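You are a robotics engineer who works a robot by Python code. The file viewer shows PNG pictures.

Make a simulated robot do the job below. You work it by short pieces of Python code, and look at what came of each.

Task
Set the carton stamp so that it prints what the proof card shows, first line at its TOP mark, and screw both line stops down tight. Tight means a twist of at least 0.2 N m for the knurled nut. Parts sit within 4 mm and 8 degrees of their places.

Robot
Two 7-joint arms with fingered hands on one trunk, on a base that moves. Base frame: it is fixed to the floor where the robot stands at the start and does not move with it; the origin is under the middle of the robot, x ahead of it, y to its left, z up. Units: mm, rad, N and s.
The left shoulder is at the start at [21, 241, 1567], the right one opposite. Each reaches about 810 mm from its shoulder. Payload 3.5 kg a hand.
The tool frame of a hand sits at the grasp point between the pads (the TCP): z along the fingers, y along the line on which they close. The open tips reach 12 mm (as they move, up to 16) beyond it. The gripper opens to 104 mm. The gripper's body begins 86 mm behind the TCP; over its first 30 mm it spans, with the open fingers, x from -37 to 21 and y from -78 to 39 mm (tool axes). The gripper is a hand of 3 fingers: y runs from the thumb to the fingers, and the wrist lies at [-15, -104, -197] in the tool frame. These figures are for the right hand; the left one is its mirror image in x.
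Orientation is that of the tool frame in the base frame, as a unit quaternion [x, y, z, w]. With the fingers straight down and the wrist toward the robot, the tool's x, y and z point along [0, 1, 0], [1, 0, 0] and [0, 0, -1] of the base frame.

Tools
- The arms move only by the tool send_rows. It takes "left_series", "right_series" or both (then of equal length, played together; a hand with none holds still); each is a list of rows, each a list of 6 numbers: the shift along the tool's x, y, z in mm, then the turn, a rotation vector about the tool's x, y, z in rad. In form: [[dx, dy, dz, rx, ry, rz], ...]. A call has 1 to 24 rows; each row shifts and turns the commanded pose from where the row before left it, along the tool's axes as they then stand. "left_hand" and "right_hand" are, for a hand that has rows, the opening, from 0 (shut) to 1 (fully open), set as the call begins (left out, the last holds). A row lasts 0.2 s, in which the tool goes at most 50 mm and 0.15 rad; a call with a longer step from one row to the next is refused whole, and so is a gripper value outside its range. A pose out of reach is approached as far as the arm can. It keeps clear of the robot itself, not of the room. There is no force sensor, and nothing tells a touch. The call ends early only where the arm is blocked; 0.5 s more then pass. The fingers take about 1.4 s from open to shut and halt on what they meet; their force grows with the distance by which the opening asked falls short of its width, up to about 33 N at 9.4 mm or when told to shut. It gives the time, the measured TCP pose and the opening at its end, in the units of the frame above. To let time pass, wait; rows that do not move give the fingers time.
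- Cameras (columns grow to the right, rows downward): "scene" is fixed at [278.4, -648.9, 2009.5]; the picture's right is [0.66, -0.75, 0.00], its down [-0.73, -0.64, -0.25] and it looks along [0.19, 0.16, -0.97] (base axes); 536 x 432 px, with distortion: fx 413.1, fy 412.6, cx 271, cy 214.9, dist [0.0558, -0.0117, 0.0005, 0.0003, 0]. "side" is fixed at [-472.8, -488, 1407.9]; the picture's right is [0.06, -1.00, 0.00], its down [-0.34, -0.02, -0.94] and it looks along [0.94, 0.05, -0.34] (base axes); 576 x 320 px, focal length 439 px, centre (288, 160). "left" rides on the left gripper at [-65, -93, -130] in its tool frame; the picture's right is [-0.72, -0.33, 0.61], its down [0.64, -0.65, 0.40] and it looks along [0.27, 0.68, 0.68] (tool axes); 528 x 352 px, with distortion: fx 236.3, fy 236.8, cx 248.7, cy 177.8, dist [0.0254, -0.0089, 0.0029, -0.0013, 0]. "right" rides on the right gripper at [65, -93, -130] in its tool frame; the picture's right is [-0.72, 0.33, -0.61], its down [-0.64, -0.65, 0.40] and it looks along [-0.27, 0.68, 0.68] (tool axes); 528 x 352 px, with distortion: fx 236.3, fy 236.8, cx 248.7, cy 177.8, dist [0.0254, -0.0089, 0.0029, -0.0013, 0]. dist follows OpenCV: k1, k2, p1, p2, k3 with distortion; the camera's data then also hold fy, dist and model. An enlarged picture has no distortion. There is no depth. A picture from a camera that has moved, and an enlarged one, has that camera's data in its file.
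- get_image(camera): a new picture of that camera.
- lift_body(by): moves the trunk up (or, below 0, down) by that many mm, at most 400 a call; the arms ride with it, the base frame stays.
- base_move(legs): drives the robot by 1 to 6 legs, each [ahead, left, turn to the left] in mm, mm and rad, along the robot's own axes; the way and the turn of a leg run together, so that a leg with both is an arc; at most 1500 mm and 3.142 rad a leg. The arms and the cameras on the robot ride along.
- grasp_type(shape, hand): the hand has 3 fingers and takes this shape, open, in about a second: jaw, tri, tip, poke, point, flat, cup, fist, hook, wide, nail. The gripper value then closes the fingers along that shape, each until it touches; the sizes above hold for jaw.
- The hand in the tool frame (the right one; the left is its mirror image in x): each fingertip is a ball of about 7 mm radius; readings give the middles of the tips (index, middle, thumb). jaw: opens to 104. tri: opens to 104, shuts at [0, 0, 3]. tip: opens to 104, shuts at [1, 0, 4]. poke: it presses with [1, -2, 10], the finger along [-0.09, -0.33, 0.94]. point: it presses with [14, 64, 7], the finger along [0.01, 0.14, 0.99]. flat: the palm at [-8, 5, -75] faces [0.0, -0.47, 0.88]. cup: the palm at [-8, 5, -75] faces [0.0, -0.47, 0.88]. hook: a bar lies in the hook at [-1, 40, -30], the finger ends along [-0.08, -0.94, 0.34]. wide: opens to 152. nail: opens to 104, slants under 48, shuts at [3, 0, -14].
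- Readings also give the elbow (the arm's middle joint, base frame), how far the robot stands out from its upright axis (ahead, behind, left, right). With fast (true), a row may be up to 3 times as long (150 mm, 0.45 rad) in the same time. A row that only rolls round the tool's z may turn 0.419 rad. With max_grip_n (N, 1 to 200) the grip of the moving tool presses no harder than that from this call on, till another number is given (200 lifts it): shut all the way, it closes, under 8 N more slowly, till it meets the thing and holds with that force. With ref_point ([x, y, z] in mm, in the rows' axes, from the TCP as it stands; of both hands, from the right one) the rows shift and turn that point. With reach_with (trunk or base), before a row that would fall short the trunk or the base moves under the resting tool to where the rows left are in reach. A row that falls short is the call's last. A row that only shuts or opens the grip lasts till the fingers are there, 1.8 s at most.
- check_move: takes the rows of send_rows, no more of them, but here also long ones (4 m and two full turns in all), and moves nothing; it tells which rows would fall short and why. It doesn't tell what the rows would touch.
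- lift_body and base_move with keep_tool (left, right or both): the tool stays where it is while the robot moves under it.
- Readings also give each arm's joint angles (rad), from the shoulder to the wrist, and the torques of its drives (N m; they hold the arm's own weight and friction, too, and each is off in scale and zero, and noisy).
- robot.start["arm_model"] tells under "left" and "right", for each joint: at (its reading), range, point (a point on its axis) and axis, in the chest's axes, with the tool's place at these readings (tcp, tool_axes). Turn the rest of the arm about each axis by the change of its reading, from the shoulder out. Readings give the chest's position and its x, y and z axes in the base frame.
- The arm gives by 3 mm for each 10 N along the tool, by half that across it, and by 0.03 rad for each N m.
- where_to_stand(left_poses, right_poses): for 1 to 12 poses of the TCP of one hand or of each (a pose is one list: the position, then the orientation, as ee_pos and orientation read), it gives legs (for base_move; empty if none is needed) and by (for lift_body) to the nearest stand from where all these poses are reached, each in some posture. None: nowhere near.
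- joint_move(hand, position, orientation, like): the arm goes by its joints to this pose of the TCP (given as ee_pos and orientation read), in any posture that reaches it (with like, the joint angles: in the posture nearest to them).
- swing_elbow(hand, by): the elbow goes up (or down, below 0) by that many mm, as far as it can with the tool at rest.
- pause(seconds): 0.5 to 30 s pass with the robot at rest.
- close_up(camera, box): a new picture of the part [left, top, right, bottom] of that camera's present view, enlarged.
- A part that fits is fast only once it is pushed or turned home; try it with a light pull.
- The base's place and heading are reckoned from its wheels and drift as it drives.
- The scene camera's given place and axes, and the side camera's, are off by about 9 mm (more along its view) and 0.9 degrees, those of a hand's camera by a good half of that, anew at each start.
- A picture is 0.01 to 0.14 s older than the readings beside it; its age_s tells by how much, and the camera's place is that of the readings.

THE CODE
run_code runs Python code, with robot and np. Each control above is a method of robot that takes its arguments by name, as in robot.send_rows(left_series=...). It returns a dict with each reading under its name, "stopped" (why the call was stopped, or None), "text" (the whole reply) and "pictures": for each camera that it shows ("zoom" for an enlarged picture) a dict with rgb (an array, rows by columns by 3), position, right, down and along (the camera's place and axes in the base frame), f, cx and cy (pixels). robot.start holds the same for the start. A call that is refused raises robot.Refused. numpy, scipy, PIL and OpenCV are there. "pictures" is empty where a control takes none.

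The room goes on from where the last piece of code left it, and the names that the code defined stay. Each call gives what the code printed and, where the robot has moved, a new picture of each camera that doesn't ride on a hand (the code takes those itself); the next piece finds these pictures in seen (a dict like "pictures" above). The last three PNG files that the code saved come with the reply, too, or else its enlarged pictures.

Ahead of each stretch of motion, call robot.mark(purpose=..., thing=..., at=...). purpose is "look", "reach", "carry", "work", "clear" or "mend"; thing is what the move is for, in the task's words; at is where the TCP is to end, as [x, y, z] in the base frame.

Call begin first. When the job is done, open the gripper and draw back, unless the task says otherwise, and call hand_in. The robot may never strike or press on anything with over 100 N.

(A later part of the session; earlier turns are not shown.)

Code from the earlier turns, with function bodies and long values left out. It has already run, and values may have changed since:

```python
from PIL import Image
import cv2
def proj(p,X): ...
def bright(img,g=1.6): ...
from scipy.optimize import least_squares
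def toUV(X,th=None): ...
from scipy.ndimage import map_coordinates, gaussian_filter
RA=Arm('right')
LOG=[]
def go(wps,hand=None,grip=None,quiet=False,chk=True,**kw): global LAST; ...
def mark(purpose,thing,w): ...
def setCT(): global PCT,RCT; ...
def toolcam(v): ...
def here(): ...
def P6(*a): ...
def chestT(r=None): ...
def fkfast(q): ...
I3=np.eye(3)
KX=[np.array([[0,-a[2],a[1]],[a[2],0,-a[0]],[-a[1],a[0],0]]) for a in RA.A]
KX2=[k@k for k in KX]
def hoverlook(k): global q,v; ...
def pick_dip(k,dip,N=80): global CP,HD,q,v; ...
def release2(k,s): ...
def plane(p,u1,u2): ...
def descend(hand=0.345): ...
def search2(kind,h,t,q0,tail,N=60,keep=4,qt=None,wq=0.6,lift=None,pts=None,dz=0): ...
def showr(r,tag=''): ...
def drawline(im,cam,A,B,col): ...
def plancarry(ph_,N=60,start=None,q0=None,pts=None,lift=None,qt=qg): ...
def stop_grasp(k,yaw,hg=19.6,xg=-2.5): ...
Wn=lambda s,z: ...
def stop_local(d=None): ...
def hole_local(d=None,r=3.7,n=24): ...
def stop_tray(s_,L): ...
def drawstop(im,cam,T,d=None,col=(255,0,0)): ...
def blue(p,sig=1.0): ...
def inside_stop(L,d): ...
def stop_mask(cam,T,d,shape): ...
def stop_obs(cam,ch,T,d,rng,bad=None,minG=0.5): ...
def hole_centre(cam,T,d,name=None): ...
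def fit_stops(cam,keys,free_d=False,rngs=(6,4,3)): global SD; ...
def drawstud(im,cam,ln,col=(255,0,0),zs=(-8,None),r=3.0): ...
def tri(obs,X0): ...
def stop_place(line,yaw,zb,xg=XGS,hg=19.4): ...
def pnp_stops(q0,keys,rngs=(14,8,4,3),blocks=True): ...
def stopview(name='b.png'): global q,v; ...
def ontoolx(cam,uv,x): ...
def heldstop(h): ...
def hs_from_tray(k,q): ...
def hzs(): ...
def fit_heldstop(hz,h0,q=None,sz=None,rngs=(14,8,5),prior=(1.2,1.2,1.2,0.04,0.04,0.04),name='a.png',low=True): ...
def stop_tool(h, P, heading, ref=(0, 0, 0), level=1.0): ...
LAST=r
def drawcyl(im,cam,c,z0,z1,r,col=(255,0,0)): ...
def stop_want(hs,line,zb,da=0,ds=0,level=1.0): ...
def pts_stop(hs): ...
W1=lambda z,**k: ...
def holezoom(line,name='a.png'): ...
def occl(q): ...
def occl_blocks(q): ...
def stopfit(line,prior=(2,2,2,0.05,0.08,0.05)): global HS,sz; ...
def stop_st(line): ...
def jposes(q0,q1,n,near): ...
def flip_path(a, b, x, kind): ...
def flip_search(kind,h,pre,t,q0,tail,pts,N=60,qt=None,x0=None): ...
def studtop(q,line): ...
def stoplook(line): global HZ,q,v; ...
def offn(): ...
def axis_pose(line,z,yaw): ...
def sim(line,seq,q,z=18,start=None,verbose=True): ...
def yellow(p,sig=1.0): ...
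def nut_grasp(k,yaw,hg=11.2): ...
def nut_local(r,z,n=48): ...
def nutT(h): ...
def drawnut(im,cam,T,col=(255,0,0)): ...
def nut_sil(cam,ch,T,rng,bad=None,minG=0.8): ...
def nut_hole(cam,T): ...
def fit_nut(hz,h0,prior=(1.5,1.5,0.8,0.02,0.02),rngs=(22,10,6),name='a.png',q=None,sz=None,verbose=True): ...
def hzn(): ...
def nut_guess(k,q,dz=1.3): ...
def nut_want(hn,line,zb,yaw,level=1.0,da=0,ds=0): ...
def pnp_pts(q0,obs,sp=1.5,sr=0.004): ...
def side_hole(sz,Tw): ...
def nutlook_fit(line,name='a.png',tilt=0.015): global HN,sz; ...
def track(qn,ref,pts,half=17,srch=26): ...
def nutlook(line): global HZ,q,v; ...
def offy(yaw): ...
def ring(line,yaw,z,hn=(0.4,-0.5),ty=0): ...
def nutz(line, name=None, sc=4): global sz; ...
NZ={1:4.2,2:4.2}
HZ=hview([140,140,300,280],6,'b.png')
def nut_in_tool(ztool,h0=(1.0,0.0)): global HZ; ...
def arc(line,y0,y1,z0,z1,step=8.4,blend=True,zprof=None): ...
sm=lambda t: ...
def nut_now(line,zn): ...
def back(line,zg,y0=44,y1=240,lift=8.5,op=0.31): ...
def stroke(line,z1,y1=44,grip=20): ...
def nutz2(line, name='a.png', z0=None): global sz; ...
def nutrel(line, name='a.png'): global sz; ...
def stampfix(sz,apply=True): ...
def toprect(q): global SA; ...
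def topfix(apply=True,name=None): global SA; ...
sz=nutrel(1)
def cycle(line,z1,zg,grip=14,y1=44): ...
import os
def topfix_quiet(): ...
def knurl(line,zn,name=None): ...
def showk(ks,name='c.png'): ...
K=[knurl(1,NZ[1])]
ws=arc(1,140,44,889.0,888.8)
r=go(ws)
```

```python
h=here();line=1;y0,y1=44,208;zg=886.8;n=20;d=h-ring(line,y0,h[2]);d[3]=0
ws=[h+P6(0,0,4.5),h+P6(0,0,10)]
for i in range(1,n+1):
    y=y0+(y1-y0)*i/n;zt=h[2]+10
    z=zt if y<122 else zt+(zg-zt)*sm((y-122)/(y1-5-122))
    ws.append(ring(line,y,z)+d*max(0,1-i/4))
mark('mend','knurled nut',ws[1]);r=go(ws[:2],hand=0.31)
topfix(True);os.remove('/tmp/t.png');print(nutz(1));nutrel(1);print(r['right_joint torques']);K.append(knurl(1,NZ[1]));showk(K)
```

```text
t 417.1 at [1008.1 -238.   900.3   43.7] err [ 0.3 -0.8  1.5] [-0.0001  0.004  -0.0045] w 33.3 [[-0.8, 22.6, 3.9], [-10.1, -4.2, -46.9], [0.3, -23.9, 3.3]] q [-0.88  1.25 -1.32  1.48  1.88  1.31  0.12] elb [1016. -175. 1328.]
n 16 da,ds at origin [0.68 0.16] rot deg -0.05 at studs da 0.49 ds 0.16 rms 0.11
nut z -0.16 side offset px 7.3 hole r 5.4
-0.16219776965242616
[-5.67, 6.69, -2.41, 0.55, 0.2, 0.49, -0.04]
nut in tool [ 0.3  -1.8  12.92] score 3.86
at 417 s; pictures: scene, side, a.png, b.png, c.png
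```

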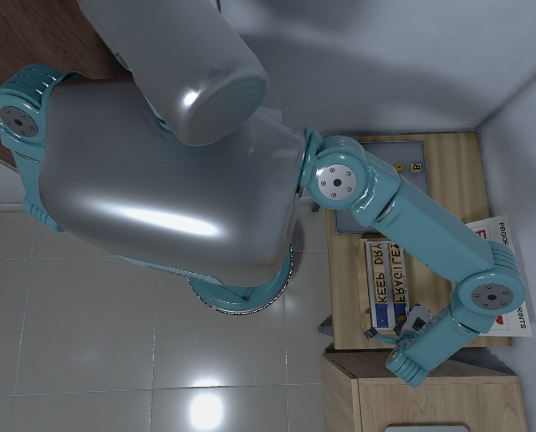

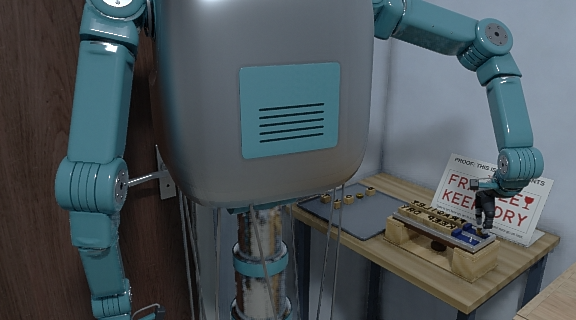

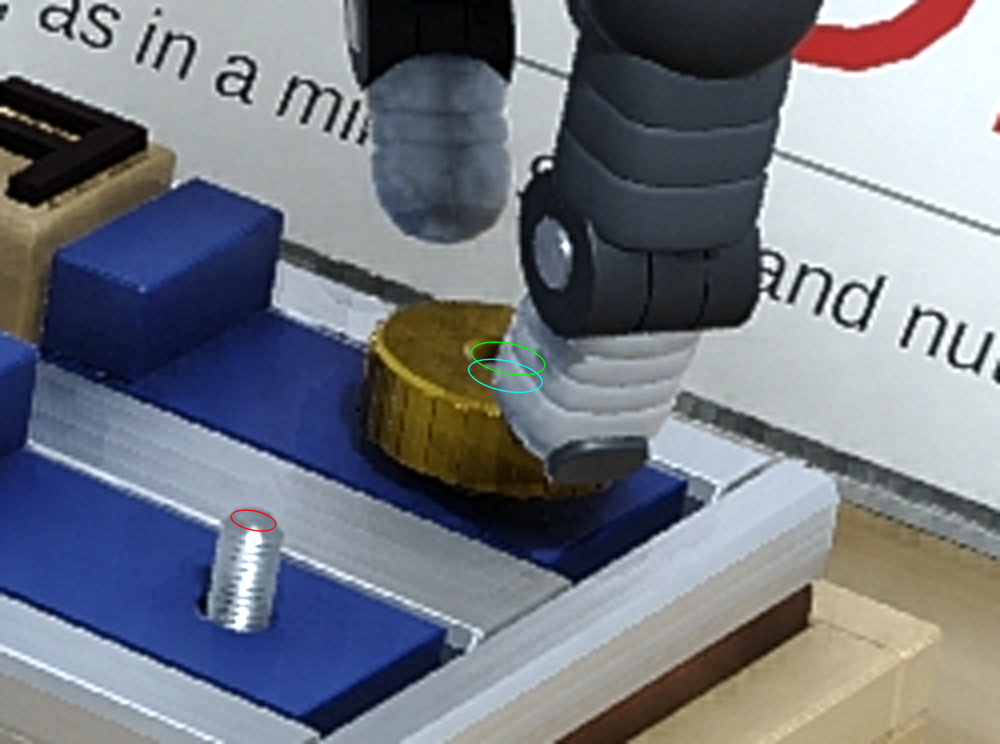

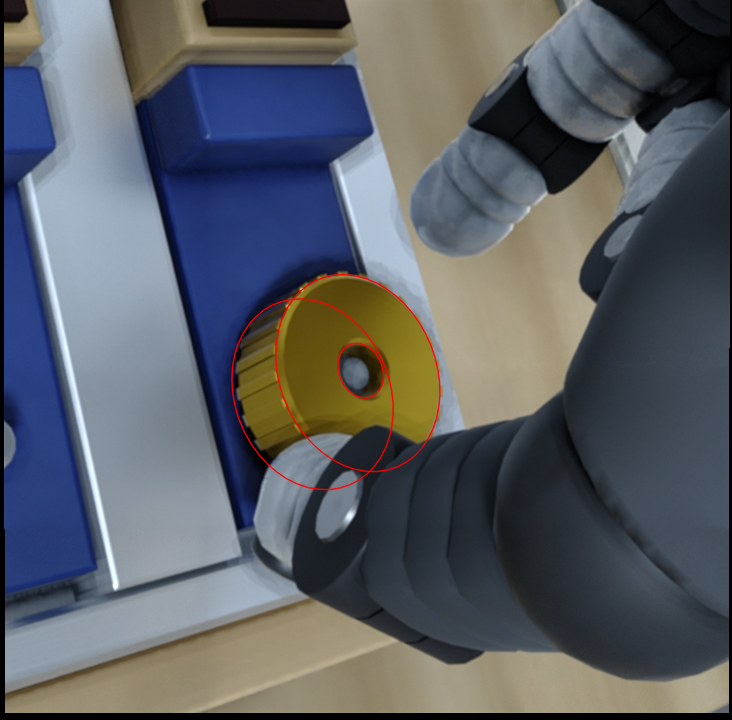

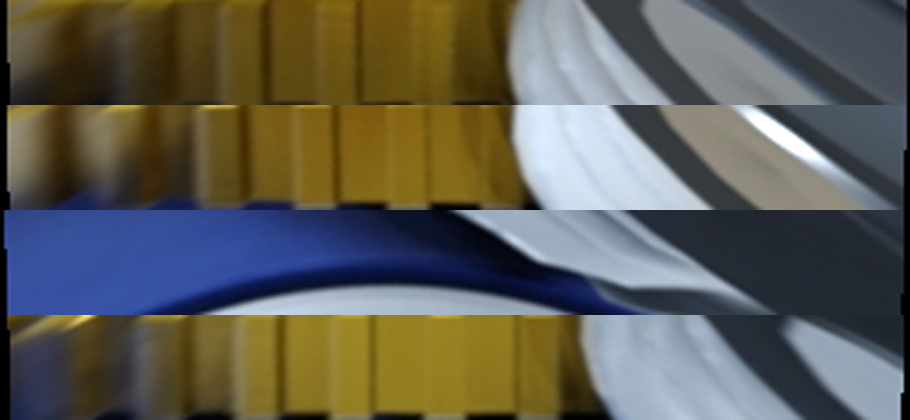

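```python
h=here();zt=h[2];d=h-ring(line,y0,zt);d[3]=0;ws=[]
for i in range(1,n+1):
    y=y0+(y1-y0)*i/n
    z=zt if y<120 else zt+(zg-zt)*sm((y-120)/(y1-5-120))
    ws.append(ring(line,y,z)+d*max(0,1-i/4))
mark('work','knurled nut',ws[-1]);r=go(ws)
print(nutz(1));nutrel(1);print(r['right_joint torques']);K=[knurl(1,NZ[1])];showk(K);SK=[sz]
```

```text
t 421.8 at [1008.3 -240.4  889.9  207.8] err [ 1.5 -2.2  3.1] [-0.0035  0.0045 -0.0029] w 33.3 [[-0.8, 22.6, 3.9], [-10.1, -4.2, -46.9], [0.3, -23.9, 3.3]] q [-0.31  1.5  -1.48  1.42 -0.41  0.59 -0.42] elb [1059. -105. 1361.]
nut z 2.68 side offset px -36.9 hole r 3.4
2.680970932973106
[-2.52, 12.28, -1.43, -0.49, 0.14, 0.6, 0.0]
nut in tool [-0.5  -0.    2.51] score 2.82
at 422 s; pictures: scene, side, a.png, b.png, c.png
```

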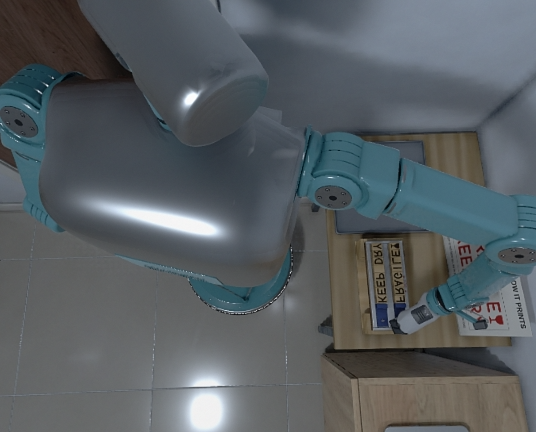

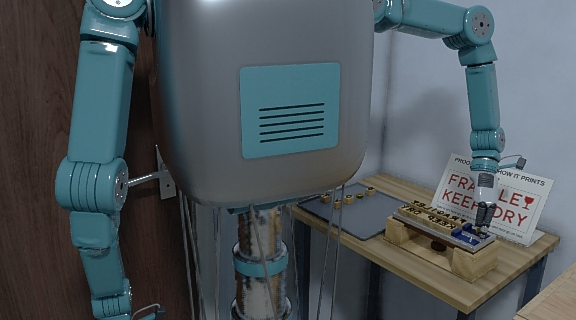

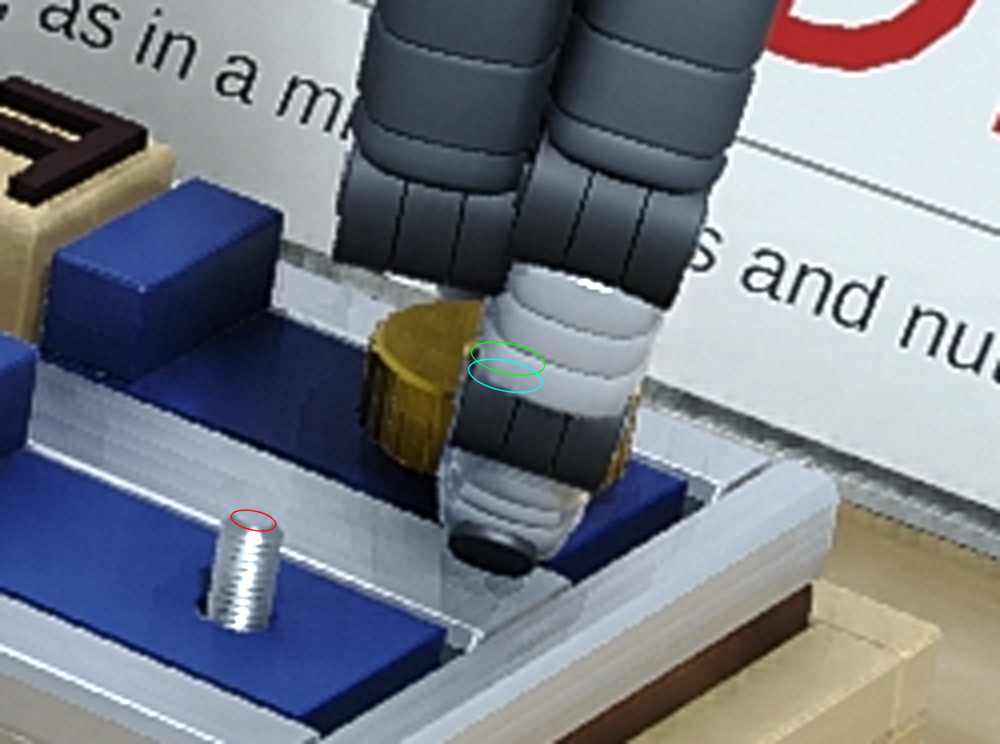

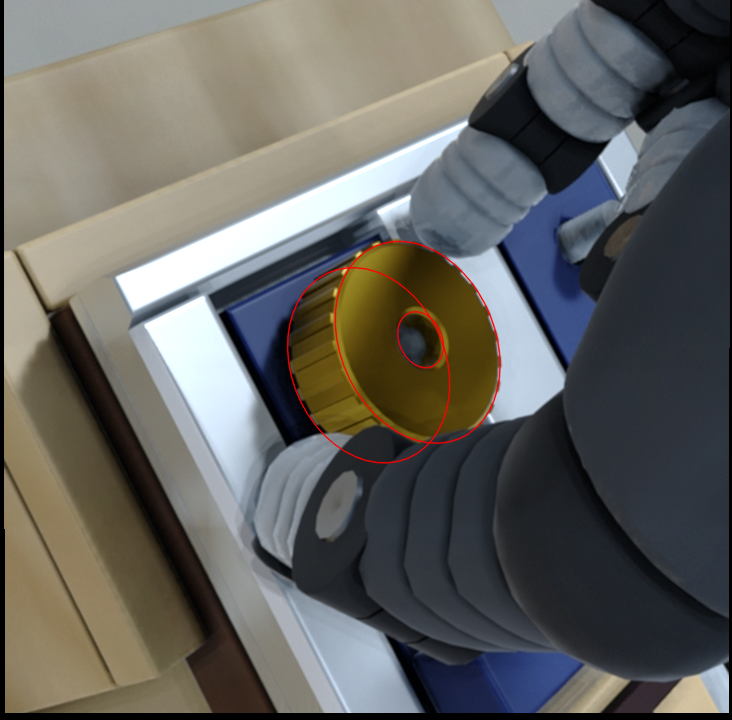

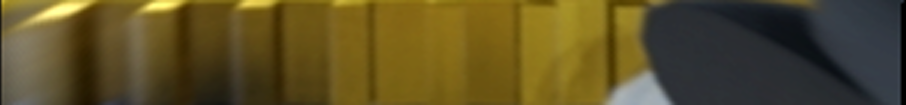

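```python
w0=ring(1,208,885.6,hn=(1.0,-0.5))
mark('work','knurled nut',ring(1,180,885.6))
r=go([w0]);print(r['right_joint torques'])
r=go([here()],hand=0,grip=40);print(r['right_joint torques']);K.append(knurl(1,NZ[1]))
ws=[w0+P6(0,0,0,-4*i) for i in range(1,5)]
r=go(ws);print(r['right_joint torques']);K.append(knurl(1,NZ[1]));showk(K);SK.append(nutrel(1))
```

```text
t 422.5 at [1006.5 -239.7  889.4  207.7] err [ 0.  -2.   3.8] [-0.0074  0.005  -0.0057] w 33.6 [[-0.8, 22.6, 3.9], [-10.1, -4.2, -46.9], [0.3, -23.9, 3.3]] q [-0.31  1.5  -1.48  1.41 -0.41  0.59 -0.42] elb [1058. -107. 1360.]
[-2.17, 12.65, -1.68, 0.35, 0.0, 0.48, 0.02]
t 423.2 at [1006.7 -239.7  889.9  207.7] err [ 0.2 -2.1  4.3] [-0.0074  0.005  -0.0057] w 21.2 [[-0.5, 18.2, 4.9], [-10.1, -4.2, -46.9], [0.1, -21.2, 3.4]] q [-0.31  1.5  -1.48  1.41 -0.41  0.59 -0.42] elb [1058. -107. 1360.]
[-1.87, 12.81, -1.64, 0.14, 0.05, 0.35, -0.03]
nut in tool [-0.5  -0.2   2.51] score 2.8
t 424.6 at [1008.8 -242.2  887.4  192. ] err [ 2.3 -4.5  1.8] [-0.0033  0.003  -0.0005] w 18.4 [[0.6, 13.8, 3.0], [-9.2, -2.6, -58.0], [-1.8, -17.7, 2.0]] q [-0.39  1.46 -1.46  1.29 -0.06  0.74 -0.52] elb [1054. -111. 1352.]
[-0.61, 10.95, 0.29, 0.06, 0.42, 0.85, -0.09]
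nut in tool [-3.4  -2.1   0.01] score 3.17
at 425 s; pictures: scene, side, b.png, c.png, a.png
```

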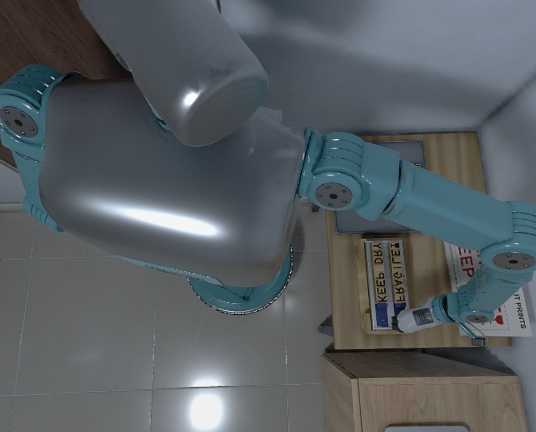

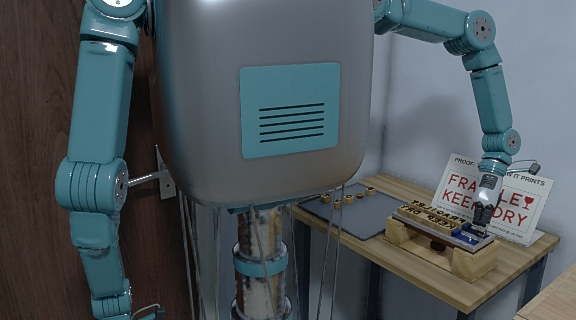

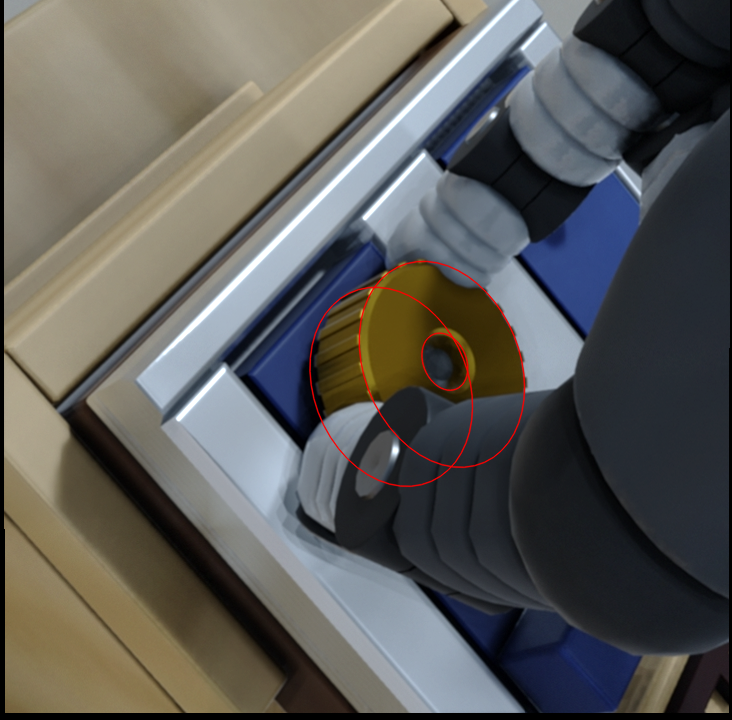

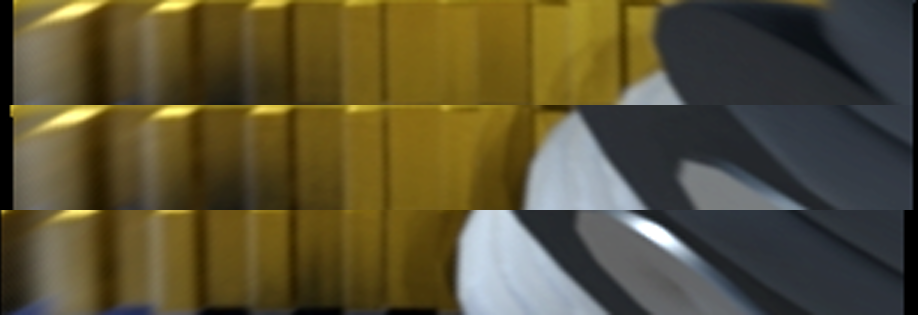

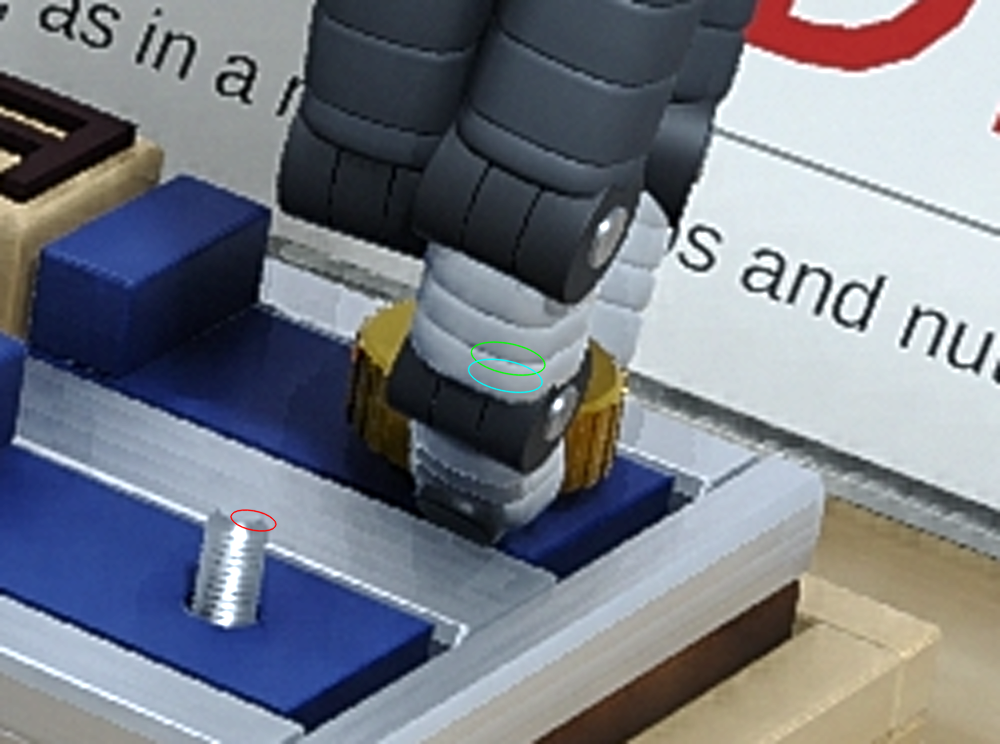

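```python
h=here();a=np.radians(h[3]);xh=np.array([-np.sin(a),np.cos(a)])
ws=[h+P6(-xh*1.0*i,0,-3.75*i) for i in (1,2)]
r=go(ws);print(r['right_joint torques']);K.append(knurl(1,NZ[1]));showk(K);SK.append(nutrel(1))
```

```text
t 425.4 at [1008.6 -242.3  887.3  185. ] err [ 2.5 -6.6  1.7] [-0.0063  0.0001  0.0079] w 15.8 [[-0.1, 12.4, 3.2], [-8.9, -2.4, -57.8], [-2.9, -17.7, 2.8]] q [-0.42  1.44 -1.45  1.24  0.06  0.8  -0.52] elb [1052. -117. 1344.]
[0.85, 10.54, 1.3, 1.18, 1.08, 1.34, -0.24]
nut in tool [-3.6  -1.6  -0.09] score 3.35
at 425 s; pictures: scene, side, b.png, c.png, a.png
```

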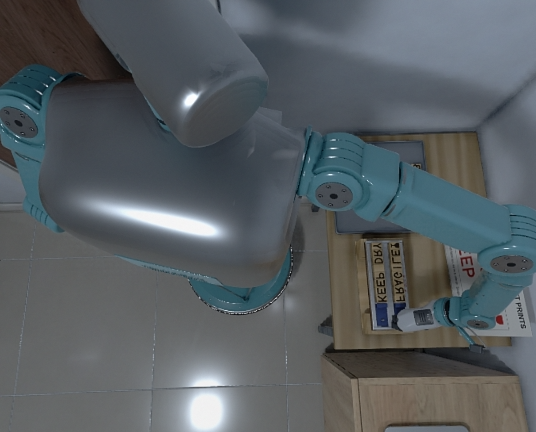

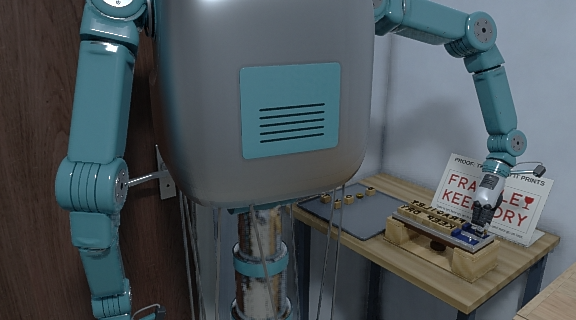

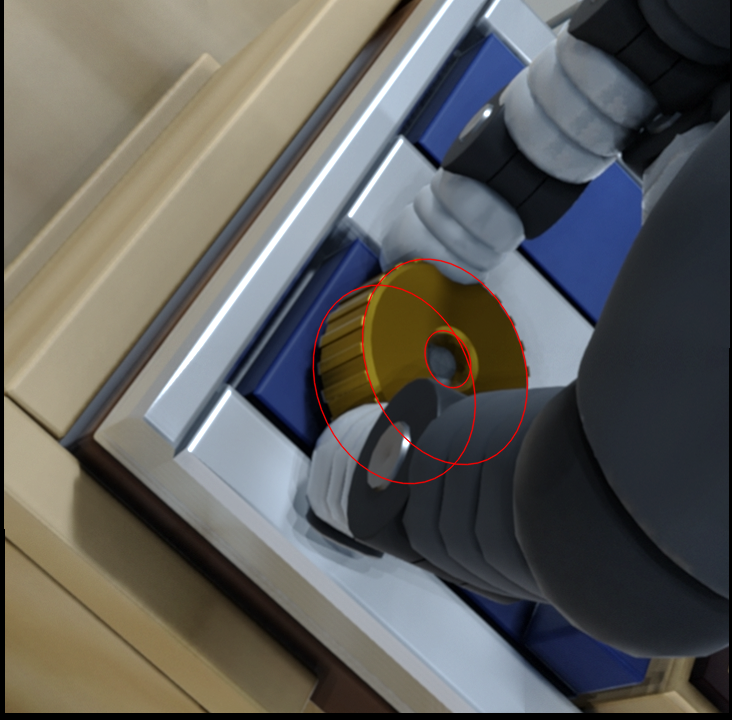

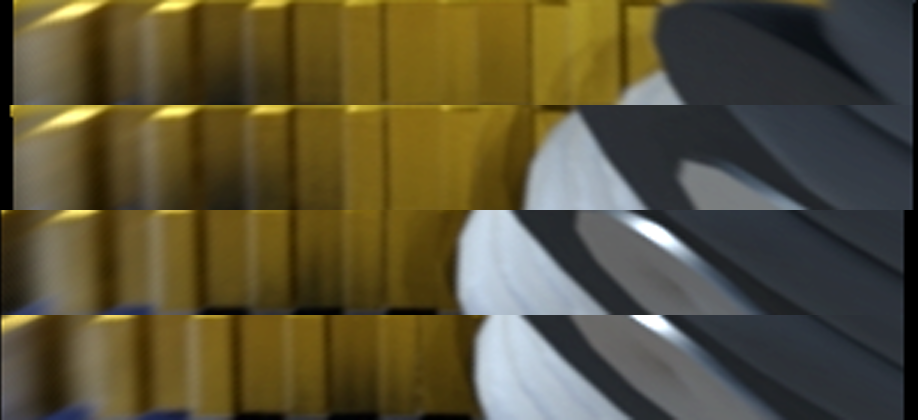

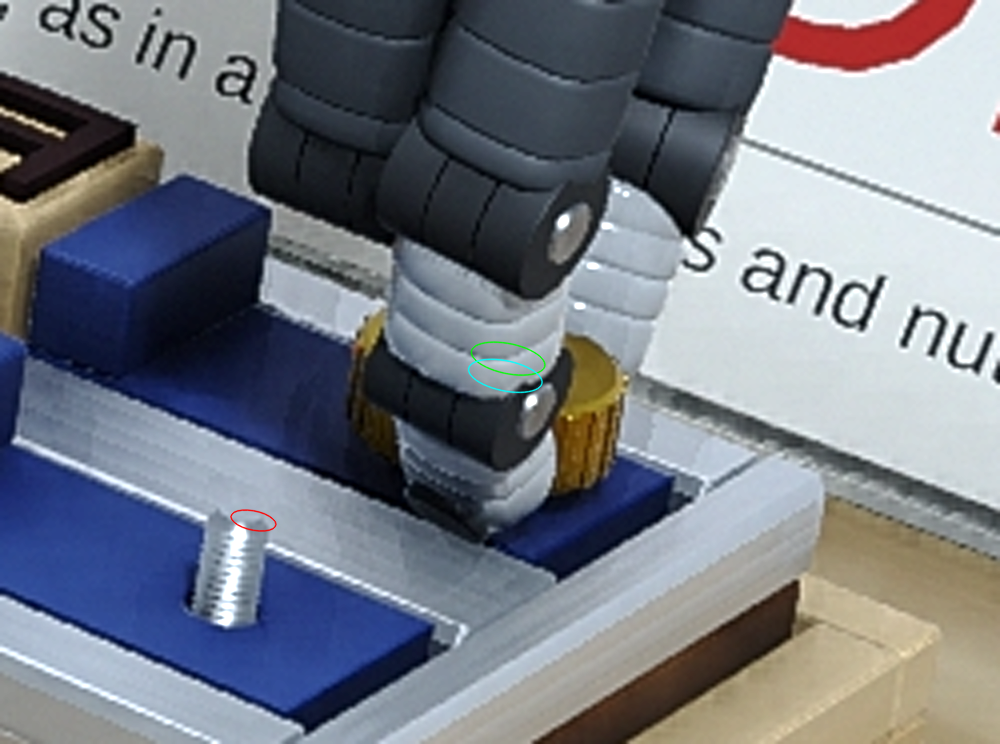

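```python
g=robot.get_image(camera='right');print([k for k in g.keys()])
print(g.get('right_joint torques'))
q_=np.array(LAST['right_joint angles']);t_,R_,P_,A_=fkfast(q_)
print('joint points in tool',((P_-t_)@R_).round(0));print('axes in tool',(A_@R_).round(2))
```

```text
['stopped', 'text', 'taken', 'pictures']
None
joint points in tool [[-274.  274. -514.]
 [-251.  211. -514.]
 [-215.  129. -503.]
 [-124.  -57. -451.]
 [ -83.  -90. -373.]
 [ -15. -104. -197.]
 [ -15.  -71. -153.]]
axes in tool [[ 0.35 -0.94 -0.  ]
 [ 0.85  0.32 -0.43]
 [ 0.4  -0.91  0.12]
 [-0.88 -0.35  0.31]
 [ 0.36 -0.07  0.93]
 [-0.87 -0.4   0.3 ]
 [-0.    0.6   0.8 ]]
at 425 s; pictures: none, as the robot has not moved
```

```python
def wrench(r1,r0,c=(0,0,4),sig=(0.8,0.8,0.5,0.5,0.15,0.15,0.05),free=(0,1,2,5),verbose=True):
    q_=np.array(r1['right_joint angles']);t_,R_,P_,A_=fkfast(q_);P=(P_-t_)@R_;A=A_@R_
    J=np.c_[np.cross(A,(np.array(c)-P)/1000),A];d=-(np.array(r1['right_joint torques'])-np.array(r0['right_joint torques']));w=1/np.array(sig)
    Jf=J[:,list(free)]*w[:,None];x=np.linalg.lstsq(Jf,d*w,rcond=None)[0];C_=np.linalg.inv(Jf.T@Jf)
    if verbose: print('on hand',dict(zip([['Fx','Fy','Fz','Mx','My','Mz'][i] for i in free],x.round(2))),'sd',np.sqrt(np.diag(C_)).round(2),'res',(d-J[:,list(free)]@x).round(2))
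    return x
rL=LAST
mark('clear','knurled nut',here()+P6(0,0,40))
r=go([here()],hand=0.33);print(r['right_joint torques'])
wrench(rL,r,(-3.5,-1.6,4));wrench(rL,r,(-3.5,-1.6,4),free=(0,1,2,3,5))
K.append(knurl(1,NZ[1]));showk(K);SK.append(nutrel(1))
```

```text
t 427.0 at [1007.1 -237.9  887.3  184.5] err [ 1.  -2.2  1.7] [-0.0057  0.0019 -0.0002] w 41.7 [[-1.0, 28.3, 2.6], [-8.9, -3.3, -48.0], [0.2, -24.9, 2.4]] q [-0.42  1.44 -1.45  1.25  0.06  0.8  -0.52] elb [1050. -117. 1343.]
[-1.99, 11.43, -1.49, -0.37, 0.02, 0.39, -0.07]
on hand {'Fx': np.float64(7.23), 'Fy': np.float64(-0.49), 'Fz': np.float64(0.13), 'Mz': np.float64(-0.16)} sd [0.63 0.71 1.58 0.06] res [ 0.56  0.06  0.34 -0.02 -0.15  0.    0.02]
on hand {'Fx': np.float64(7.77), 'Fy': np.float64(-2.52), 'Fz': np.float64(2.93), 'Mx': np.float64(-0.79), 'Mz': np.float64(-0.12)} sd [0.81 2.04 3.07 0.74 0.07] res [ 0.29  0.32  0.14  0.28 -0.07 -0.03  0.01]
nut in tool [ 0.7  -2.3  -0.08] score 4.12
at 427 s; pictures: scene, side, b.png, c.png, a.png
```

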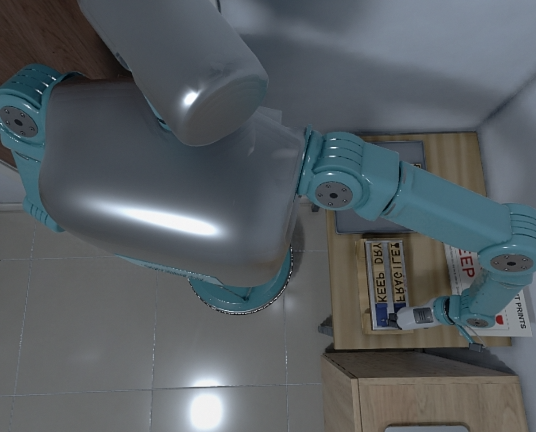

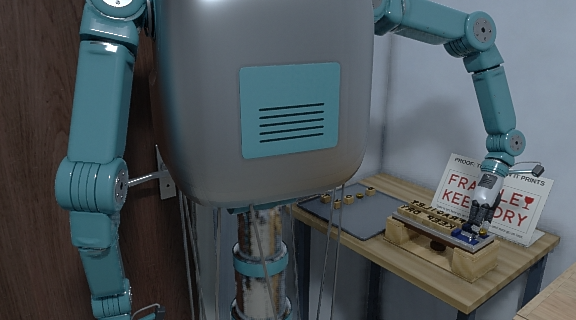

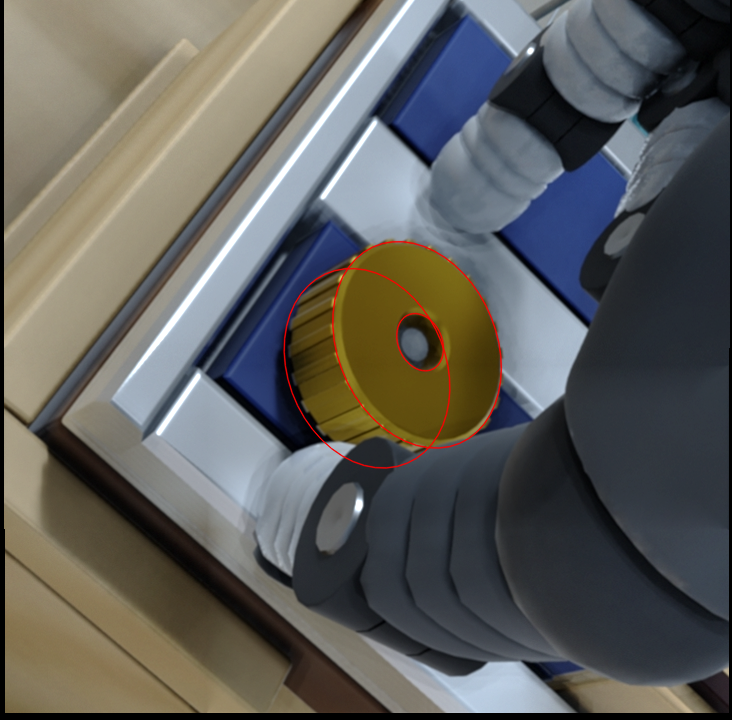

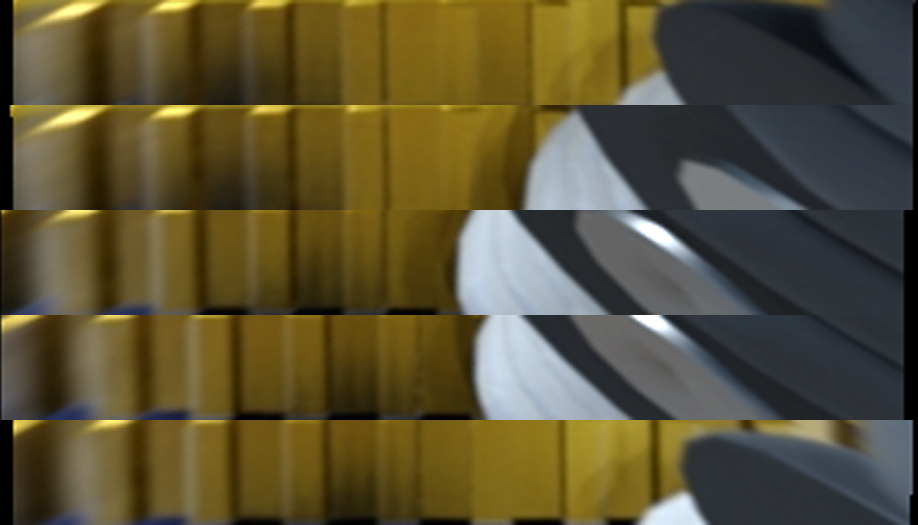

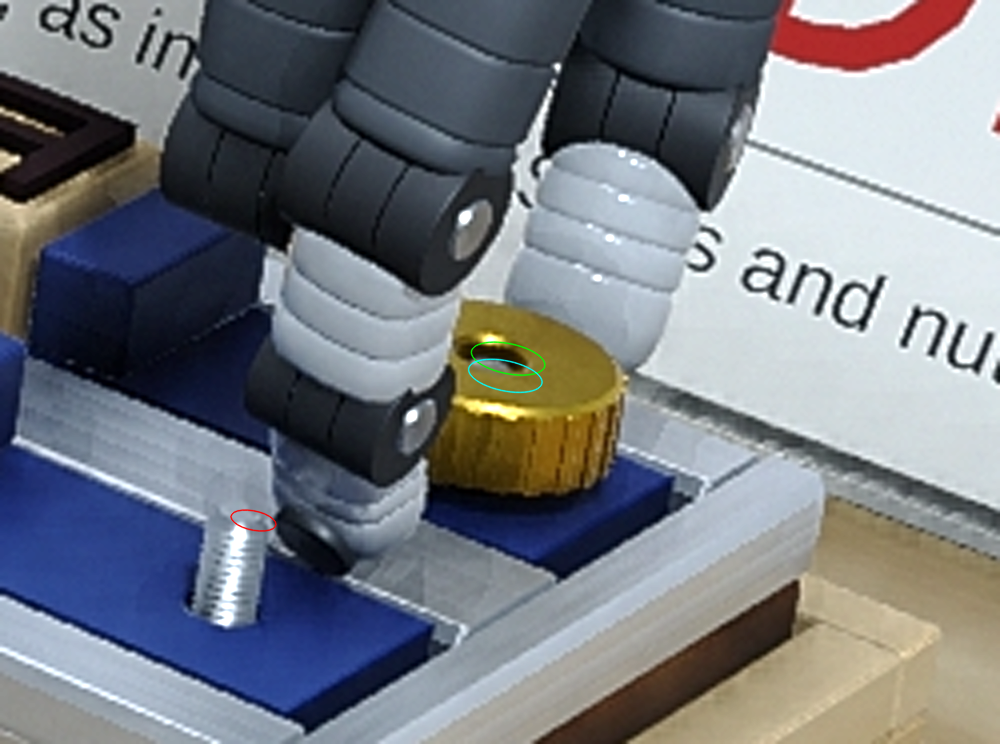

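```python
L_=[l for l in LOG if l[3]['clock']>315]
for l in L_:
    r=l[3];print('%.1f yaw %3.0f z %.1f'%(r['clock'],l[0][3],l[0][2]),'err',toUV(l[1]).round(1),'tips',r['right_fingertips'][0],r['right_fingertips'][2],'tq',r['right_joint torques'])
byt=lambda t:min(LOG,key=lambda l:abs(l[3]['clock']-t))[3]
print('wedge');wrench(byt(415.7),byt(417.1),(-11,-1,6));wrench(byt(415.7),byt(417.1),(-11,-1,6),free=(0,1,2,3,5))
for t in (341.5,353.5,365.6,377.7,389.7,402): print(t);wrench(byt(t),byt(327),(1,-1,4))
```

```text
317.7 yaw 272 z 904.2 err [-1.8 -3.1 -0. ] tips [0.1, 16.1, 3.6] [-1.3, -17.6, 3.1] tq [-1.94, 10.89, -1.52, 1.71, 0.3, 0.56, 0.04]
318.5 yaw 272 z 900.2 err [-0.  -2.2  0.7] tips [0.1, 16.1, 3.6] [0.2, -17.6, 3.2] tq [-1.05, 11.06, -1.59, 1.17, 0.39, 0.63, -0.04]
319.5 yaw 272 z 896.4 err [-0.9 -2.8  1.2] tips [0.1, 16.1, 3.6] [0.2, -17.6, 3.2] tq [-1.33, 10.96, -1.16, 0.82, 0.26, 0.46, 0.03]
319.9 yaw 272 z 893.9 err [ 0.1 -1.6  1.6] tips [0.1, 16.1, 3.6] [0.2, -17.6, 3.2] tq [-1.21, 11.6, -0.82, 1.3, 0.29, 0.47, -0.01]
320.7 yaw 272 z 891.7 err [ 0.6 -1.9  0.4] tips [0.1, 16.1, 3.6] [0.2, -17.6, 3.2] tq [-1.1, 11.46, -1.43, 1.75, 0.36, 0.63, -0.06]
321.0 yaw 272 z 889.7 err [ 0.2 -2.2  2. ] tips [0.1, 16.1, 3.6] [0.2, -17.6, 3.2] tq [-0.49, 10.67, -0.62, 1.35, 0.15, 0.19, -0.09]
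323.5 yaw 180 z 889.4 err [ 0.4 -0.2  2.8] tips [1.2, 15.2, 4.3] [0.2, -17.6, 3.2] tq [-3.99, 11.61, -1.98, -1.53, -0.17, 0.12, -0.01]
327.2 yaw  45 z 889.6 err [ 1.2 -0.9  0.7] tips [1.2, 15.2, 4.3] [0.2, -17.6, 3.2] tq [-6.0, 7.09, -2.02, -0.19, 0.49, 0.38, -0.14]
329.1 yaw  45 z 897.6 err [ 0.8 -1.2  2.7] tips [-0.8, 22.8, 4.4] [0.4, -24.0, 3.5] tq [-6.08, 6.78, -2.45, 0.01, 0.13, 0.53, -0.05]
331.9 yaw 140 z 897.6 err [ 1.8 -1.2  0.6] tips [-0.8, 22.8, 4.4] [0.4, -24.0, 3.5] tq [-4.24, 9.74, -2.38, -1.12, -0.09, 0.53, 0.02]
334.7 yaw 240 z 890.0 err [ 0.1 -1.   2.7] tips [-0.8, 22.8, 4.4] [0.4, -24.0, 3.5] tq [-1.59, 12.27, -1.74, 0.28, 0.19, 0.59, -0.02]
338.6 yaw 140 z 889.6 err [0.3 0.3 2.3] tips [-0.2, 14.7, 4.3] [2.5, -18.1, 2.4] tq [-5.52, 11.1, -3.15, -0.56, -0.42, -0.05, 0.06]
341.5 yaw  44 z 889.6 err [ 0.9 -1.8  1.5] tips [-0.2, 14.7, 4.3] [2.5, -18.1, 2.4] tq [-6.63, 6.83, -2.22, 0.93, 0.27, 0.67, 0.08]
347.7 yaw 240 z 889.0 err [ 0.9 -1.8  2.5] tips [-0.4, 23.8, 5.0] [-0.5, -23.9, 3.2] tq [-1.81, 13.02, -1.57, 0.64, 0.12, 0.53, 0.03]
353.5 yaw  44 z 888.8 err [ 1.  -1.6  1.9] tips [-0.2, 14.6, 4.0] [1.3, -18.4, 2.8] tq [-6.31, 6.54, -2.19, 0.47, 0.33, 0.74, 0.05]
359.6 yaw 240 z 888.2 err [ 2.1 -1.8  1.4] tips [-0.2, 22.7, 4.9] [1.2, -24.9, 2.8] tq [-2.07, 12.33, -1.78, -0.09, 0.14, 0.53, -0.09]
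365.6 yaw  44 z 888.7 err [ 0.7 -0.4  0.1] tips [2.4, 14.9, 4.8] [8.6, -16.6, 2.2] tq [-7.94, 6.43, -3.28, 0.01, 0.44, 0.34, -0.08]
371.9 yaw 240 z 888.4 err [ 2.4 -2.   1.9] tips [-0.3, 23.0, 3.5] [-1.0, -24.0, 3.5] tq [-1.03, 12.74, -0.88, 0.8, 0.14, 0.65, 0.0]
377.7 yaw  44 z 889.8 err [ 1.3 -2.6  0.3] tips [3.5, 15.2, 4.4] [4.2, -16.8, 3.5] tq [-5.61, 7.75, -1.92, 0.89, -0.09, 1.12, 0.11]
383.9 yaw 240 z 888.4 err [ 1.4 -0.6  2.3] tips [-0.6, 23.8, 3.9] [0.3, -24.2, 3.0] tq [-1.89, 12.6, -1.31, 0.25, 0.28, 0.68, -0.02]
389.7 yaw  44 z 889.2 err [-0.3 -2.8  0.1] tips [0.1, 15.9, 3.8] [-0.7, -18.0, 2.6] tq [-6.16, 8.17, -2.05, 1.08, -0.1, 1.01, 0.05]
396.1 yaw 240 z 888.2 err [ 1.8 -2.4  1.3] tips [0.3, 23.1, 4.0] [0.5, -24.7, 3.0] tq [-1.61, 12.47, -1.24, 0.64, 0.12, 0.72, -0.02]
402.0 yaw  44 z 889.7 err [ 0.9 -2.4  0.2] tips [1.2, 15.0, 4.1] [0.8, -17.7, 3.5] tq [-5.21, 8.03, -2.3, 0.7, -0.27, 1.28, 0.07]
408.1 yaw 240 z 888.2 err [ 1.1 -2.3  2.2] tips [0.4, 23.6, 5.2] [-0.4, -24.5, 3.0] tq [-1.25, 12.74, -1.28, 0.94, 0.18, 0.53, 0.04]
409.4 yaw 240 z 888.2 err [-0.4 -2.4  1.3] tips [0.1, 14.9, 3.2] [-0.2, -19.4, 3.3] tq [-0.92, 13.03, -0.68, 0.66, 0.17, 0.33, 0.0]
412.9 yaw 140 z 889.0 err [ 1.3 -1.6  1.9] tips [0.4, 14.3, 3.9] [-0.2, -19.4, 3.3] tq [-5.89, 11.9, -2.77, -0.49, -0.24, 0.68, 0.06]
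415.7 yaw  44 z 888.8 err [-5.4  6.1  4.7] tips [2.8, 7.0, 1.2] [0.7, -12.3, 0.7] tq [-11.72, 10.79, -4.68, -6.69, 4.49, -0.64, -0.8]
417.1 yaw  44 z 898.8 err [ 0.3 -0.8  1.5] tips [-0.8, 22.6, 3.9] [0.3, -23.9, 3.3] tq [-5.67, 6.69, -2.41, 0.55, 0.2, 0.49, -0.04]
421.8 yaw 208 z 886.8 err [ 1.5 -2.2  3.1] tips [-0.8, 22.6, 3.9] [0.3, -23.9, 3.3] tq [-2.52, 12.28, -1.43, -0.49, 0.14, 0.6, 0.0]
422.5 yaw 208 z 885.6 err [ 0.  -2.   3.8] tips [-0.8, 22.6, 3.9] [0.3, -23.9, 3.3] tq [-2.17, 12.65, -1.68, 0.35, 0.0, 0.48, 0.02]
423.2 yaw 208 z 885.6 err [ 0.2 -2.1  4.3] tips [-0.5, 18.2, 4.9] [0.1, -21.2, 3.4] tq [-1.87, 12.81, -1.64, 0.14, 0.05, 0.35, -0.03]
424.6 yaw 192 z 885.6 err [ 2.3 -4.5  1.8] tips [0.6, 13.8, 3.0] [-1.8, -17.7, 2.0] tq [-0.61, 10.95, 0.29, 0.06, 0.42, 0.85, -0.09]
425.4 yaw 184 z 885.6 err [ 2.5 -6.6  1.7] tips [-0.1, 12.4, 3.2] [-2.9, -17.7, 2.8] tq [0.85, 10.54, 1.3, 1.18, 1.08, 1.34, -0.24]
427.0 yaw 184 z 885.6 err [ 1.  -2.2  1.7] tips [-1.0, 28.3, 2.6] [0.2, -24.9, 2.4] tq [-1.99, 11.43, -1.49, -0.37, 0.02, 0.39, -0.07]
wedge
on hand {'Fx': np.float64(21.17), 'Fy': np.float64(0.97), 'Fz': np.float64(-3.59), 'Mz': np.float64(-0.11)} sd [0.58 0.69 1.62 0.06] res [ 0.78  0.28 -0.4   0.11  0.02  0.   -0.  ]
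on hand {'Fx': np.float64(21.19), 'Fy': np.float64(1.23), 'Fz': np.float64(-3.9), 'Mx': np.float64(0.09), 'Mz': np.float64(-0.12)} sd [0.59 1.56 2.31 0.51 0.06] res [ 0.79  0.15 -0.4   0.12  0.02  0.01 -0.  ]
341.5
on hand {'Fx': np.float64(-1.86), 'Fy': np.float64(0.76), 'Fz': np.float64(3.78), 'Mz': np.float64(-0.16)} sd [0.58 0.69 1.59 0.06] res [ 0.17 -0.01 -0.13 -0.32 -0.04 -0.01  0.01]
353.5
on hand {'Fx': np.float64(-1.49), 'Fy': np.float64(0.35), 'Fz': np.float64(3.51), 'Mz': np.float64(-0.14)} sd [0.58 0.69 1.61 0.06] res [-0.02  0.5  -0.02 -0.06 -0.03 -0.04  0.01]
365.6
on hand {'Fx': np.float64(-0.03), 'Fy': np.float64(2.48), 'Fz': np.float64(4.27), 'Mz': np.float64(-0.06)} sd [0.57 0.69 1.59 0.06] res [ 0.16  0.32 -0.07  0.19  0.01 -0.01 -0.  ]
377.7
on hand {'Fx': np.float64(-3.35), 'Fy': np.float64(-0.46), 'Fz': np.float64(5.62), 'Mz': np.float64(-0.07)} sd [0.58 0.7  1.6  0.06] res [-0.21 -0.42  0.12 -0.04  0.01  0.02 -0.  ]
389.7
on hand {'Fx': np.float64(-3.08), 'Fy': np.float64(0.08), 'Fz': np.float64(5.87), 'Mz': np.float64(-0.02)} sd [0.57 0.7  1.59 0.06] res [ 0.   -0.9  -0.03 -0.28  0.    0.05 -0.  ]
402
on hand {'Fx': np.float64(-3.73), 'Fy': np.float64(-0.45), 'Fz': np.float64(7.04), 'Mz': np.float64(0.02)} sd [0.57 0.7  1.6  0.06] res [-0.73 -0.47  0.43  0.21  0.03  0.02 -0.01]
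at 427 s; pictures: none, as the robot has not moved
```

```python
def tqavg(n=3,first=None):
    rs=([first] if first is not None else [])+[robot.pause(seconds=0.5) for _ in range(n)]
    T=np.array([x['right_joint torques'] for x in rs]);o=dict(rs[-1]);o['right_joint torques']=T.mean(0);print('tq',T.mean(0).round(2),'sd',T.std(0,ddof=1).round(2),'j7',T[:,6]);return o
B0=tqavg(3,LAST)
# hand's own weight changes the baseline with yaw: fit a gravity model from the free readings
def regress(r):
    q_=np.array(r['right_joint angles']);R=np.eye(3);t=np.zeros(3);d=q_-RA.q0;P=[];A=[];Rs=[]
    for i in range(7):
        P.append(R@RA.P[i]+t);A.append(R@RA.A[i]);Ri=I3+np.sin(d[i])*KX[i]+(1-np.cos(d[i]))*KX2[i];t=t+R@(RA.P[i]-Ri@RA.P[i]);R=R@Ri;Rs.append(R)
    return np.array(P),np.array(A),Rs
print([k for k in LAST if 'chest' in k]); print(len(LOG))
```

```text
tq [-1.99 11.92 -1.36 -0.86  0.11  0.12 -0.07] sd [0.07 0.53 0.15 0.34 0.07 0.2  0.02] j7 [-0.07 -0.09 -0.07 -0.04]
['chest position', 'chest axes']
181
at 429 s; pictures: scene, side
```

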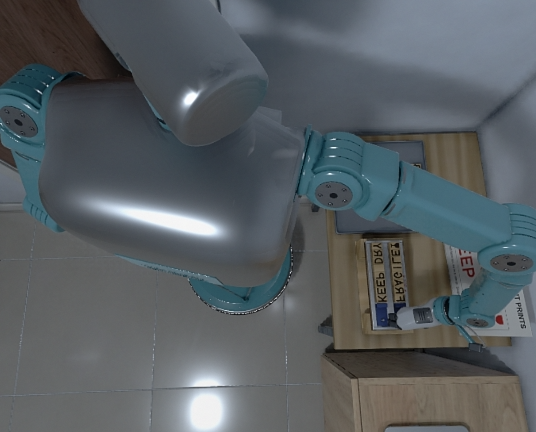

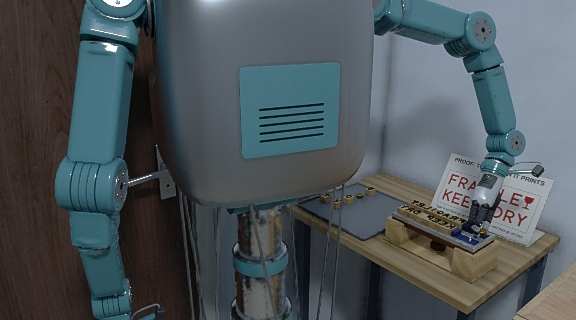

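```python
def gfeat(r):
    P,A,Rs=regress(r);g=chestT(r)[1].T@np.array([0,0,-9.81]);F=np.zeros((7,28))
    for j in range(7):
        for k in range(j,7):
            F[j,4*k]=-A[j]@np.cross((P[k]-P[j])/1000,g)
            for i in range(3): F[j,4*k+1+i]=-A[j]@np.cross(Rs[k][:,i]*0.1,g)
    return F
RS=[l[3] for l in LOG if 'right_joint torques' in l[3] and l[3]['clock'] not in (415.7,424.6,425.4)]
FF=np.array([gfeat(r) for r in RS]);TT_=np.array([r['right_joint torques'] for r in RS]);sg=np.array([.5,.5,.4,.4,.12,.15,.04])
def mdl(x,F): return (F@x[:28])*(1+x[28:35])+x[35:42]
s=least_squares(lambda x:np.r_[((mdl(x,FF)-TT_)/sg).ravel(),x[:28]*0.3,x[28:35]/0.08,x[35:42]/sg/3],np.zeros(42),loss='soft_l1');GX=s.x
res=mdl(GX,FF)-TT_;print('res sd',(1.48*np.median(np.abs(res),0)).round(3),'scale',GX[28:35].round(2),'off',GX[35:].round(2))
def gauge(r,c=(0,-1.5,4),free=(0,1,2,5),verbose=True):
    r0=dict(r);r0['right_joint torques']=mdl(GX,gfeat(r));return wrench(r,r0,c,sig=(0.5,0.6,0.45,0.5,0.1,0.12,0.035),free=free,verbose=verbose)
for l in LOG:
    if l[3]['clock']>326: print(l[3]['clock'],round(l[0][3]),l[3]['right_grip_width'],gauge(l[3],verbose=False).round(2))
print(gauge(B0))
```

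```text
res sd [0.432 0.537 0.282 0.338 0.082 0.094 0.056] scale [-0.02  0.03 -0.11  0.03  0.05 -0.02 -0.  ] off [-0.29  0.19  0.15  0.47  0.12  0.02 -0.07]
327.2 45 17.7 [ 1.87 -0.47 -2.24  0.05]
329.1 45 32.2 [ 0.21  0.17 -0.05  0.04]
331.9 140 32.2 [-0.31 -0.24 -0.47 -0.03]
334.7 240 32.2 [-0.44 -0.67 -0.77  0.03]
338.6 140 16.6 [-2.39  1.59 -0.34  0.  ]
341.5 44 16.2 [ 0.12  0.33  1.7  -0.11]
347.7 240 30.2 [-0.68 -0.06  0.22 -0.01]
353.5 44 16.1 [ 0.47 -0.22  1.29 -0.09]
359.6 240 31.2 [-0.82 -1.15 -2.02  0.12]
365.6 44 17.9 [ 1.8   2.15  2.19 -0.01]
371.9 240 30.9 [ 0.33  0.91  2.2  -0.  ]
377.7 44 17.6 [-1.48 -1.05  3.3  -0.02]
383.9 240 30.7 [ 0.12 -0.04  1.4   0.01]
389.7 44 18.7 [-1.19 -0.31  3.69  0.03]
396.1 240 30.0 [-0.09 -0.32  0.58  0.04]
402.0 44 17.7 [-1.96 -1.15  4.36  0.07]
408.1 240 30.7 [ 0.05  0.51  1.07 -0.05]
409.4 240 17.3 [ 0.13  1.61  1.33 -0.02]
412.9 140 17.3 [-0.63  0.9   4.32 -0.03]
415.7 44 16.1 [21.55  1.27 -3.83 -0.13]
417.1 44 33.3 [ 0.29 -0.01 -0.88  0.01]
421.8 208 33.3 [ 0.14 -0.41  0.09 -0.03]
422.5 208 33.6 [-0.33 -0.47 -0.21 -0.02]
423.2 208 21.2 [-0.16  0.09 -0.5   0.02]
424.6 192 18.4 [ 3.63 -0.39 -1.56 -0.09]
425.4 184 15.8 [ 7.72 -0.84 -1.92 -0.12]
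427.0 184 41.7 [ 0.37 -0.43 -2.03  0.04]
on hand {'Fx': np.float64(0.11), 'Fy': np.float64(0.67), 'Fz': np.float64(-2.54), 'Mz': np.float64(0.02)} sd [0.47 0.57 1.23 0.04] res [ 0.15  0.07  0.29  0.07 -0.06 -0.01  0.01]
[ 0.11492829  0.67262587 -2.54330583  0.01867007]
at 429 s; pictures: none, as the robot has not moved
```

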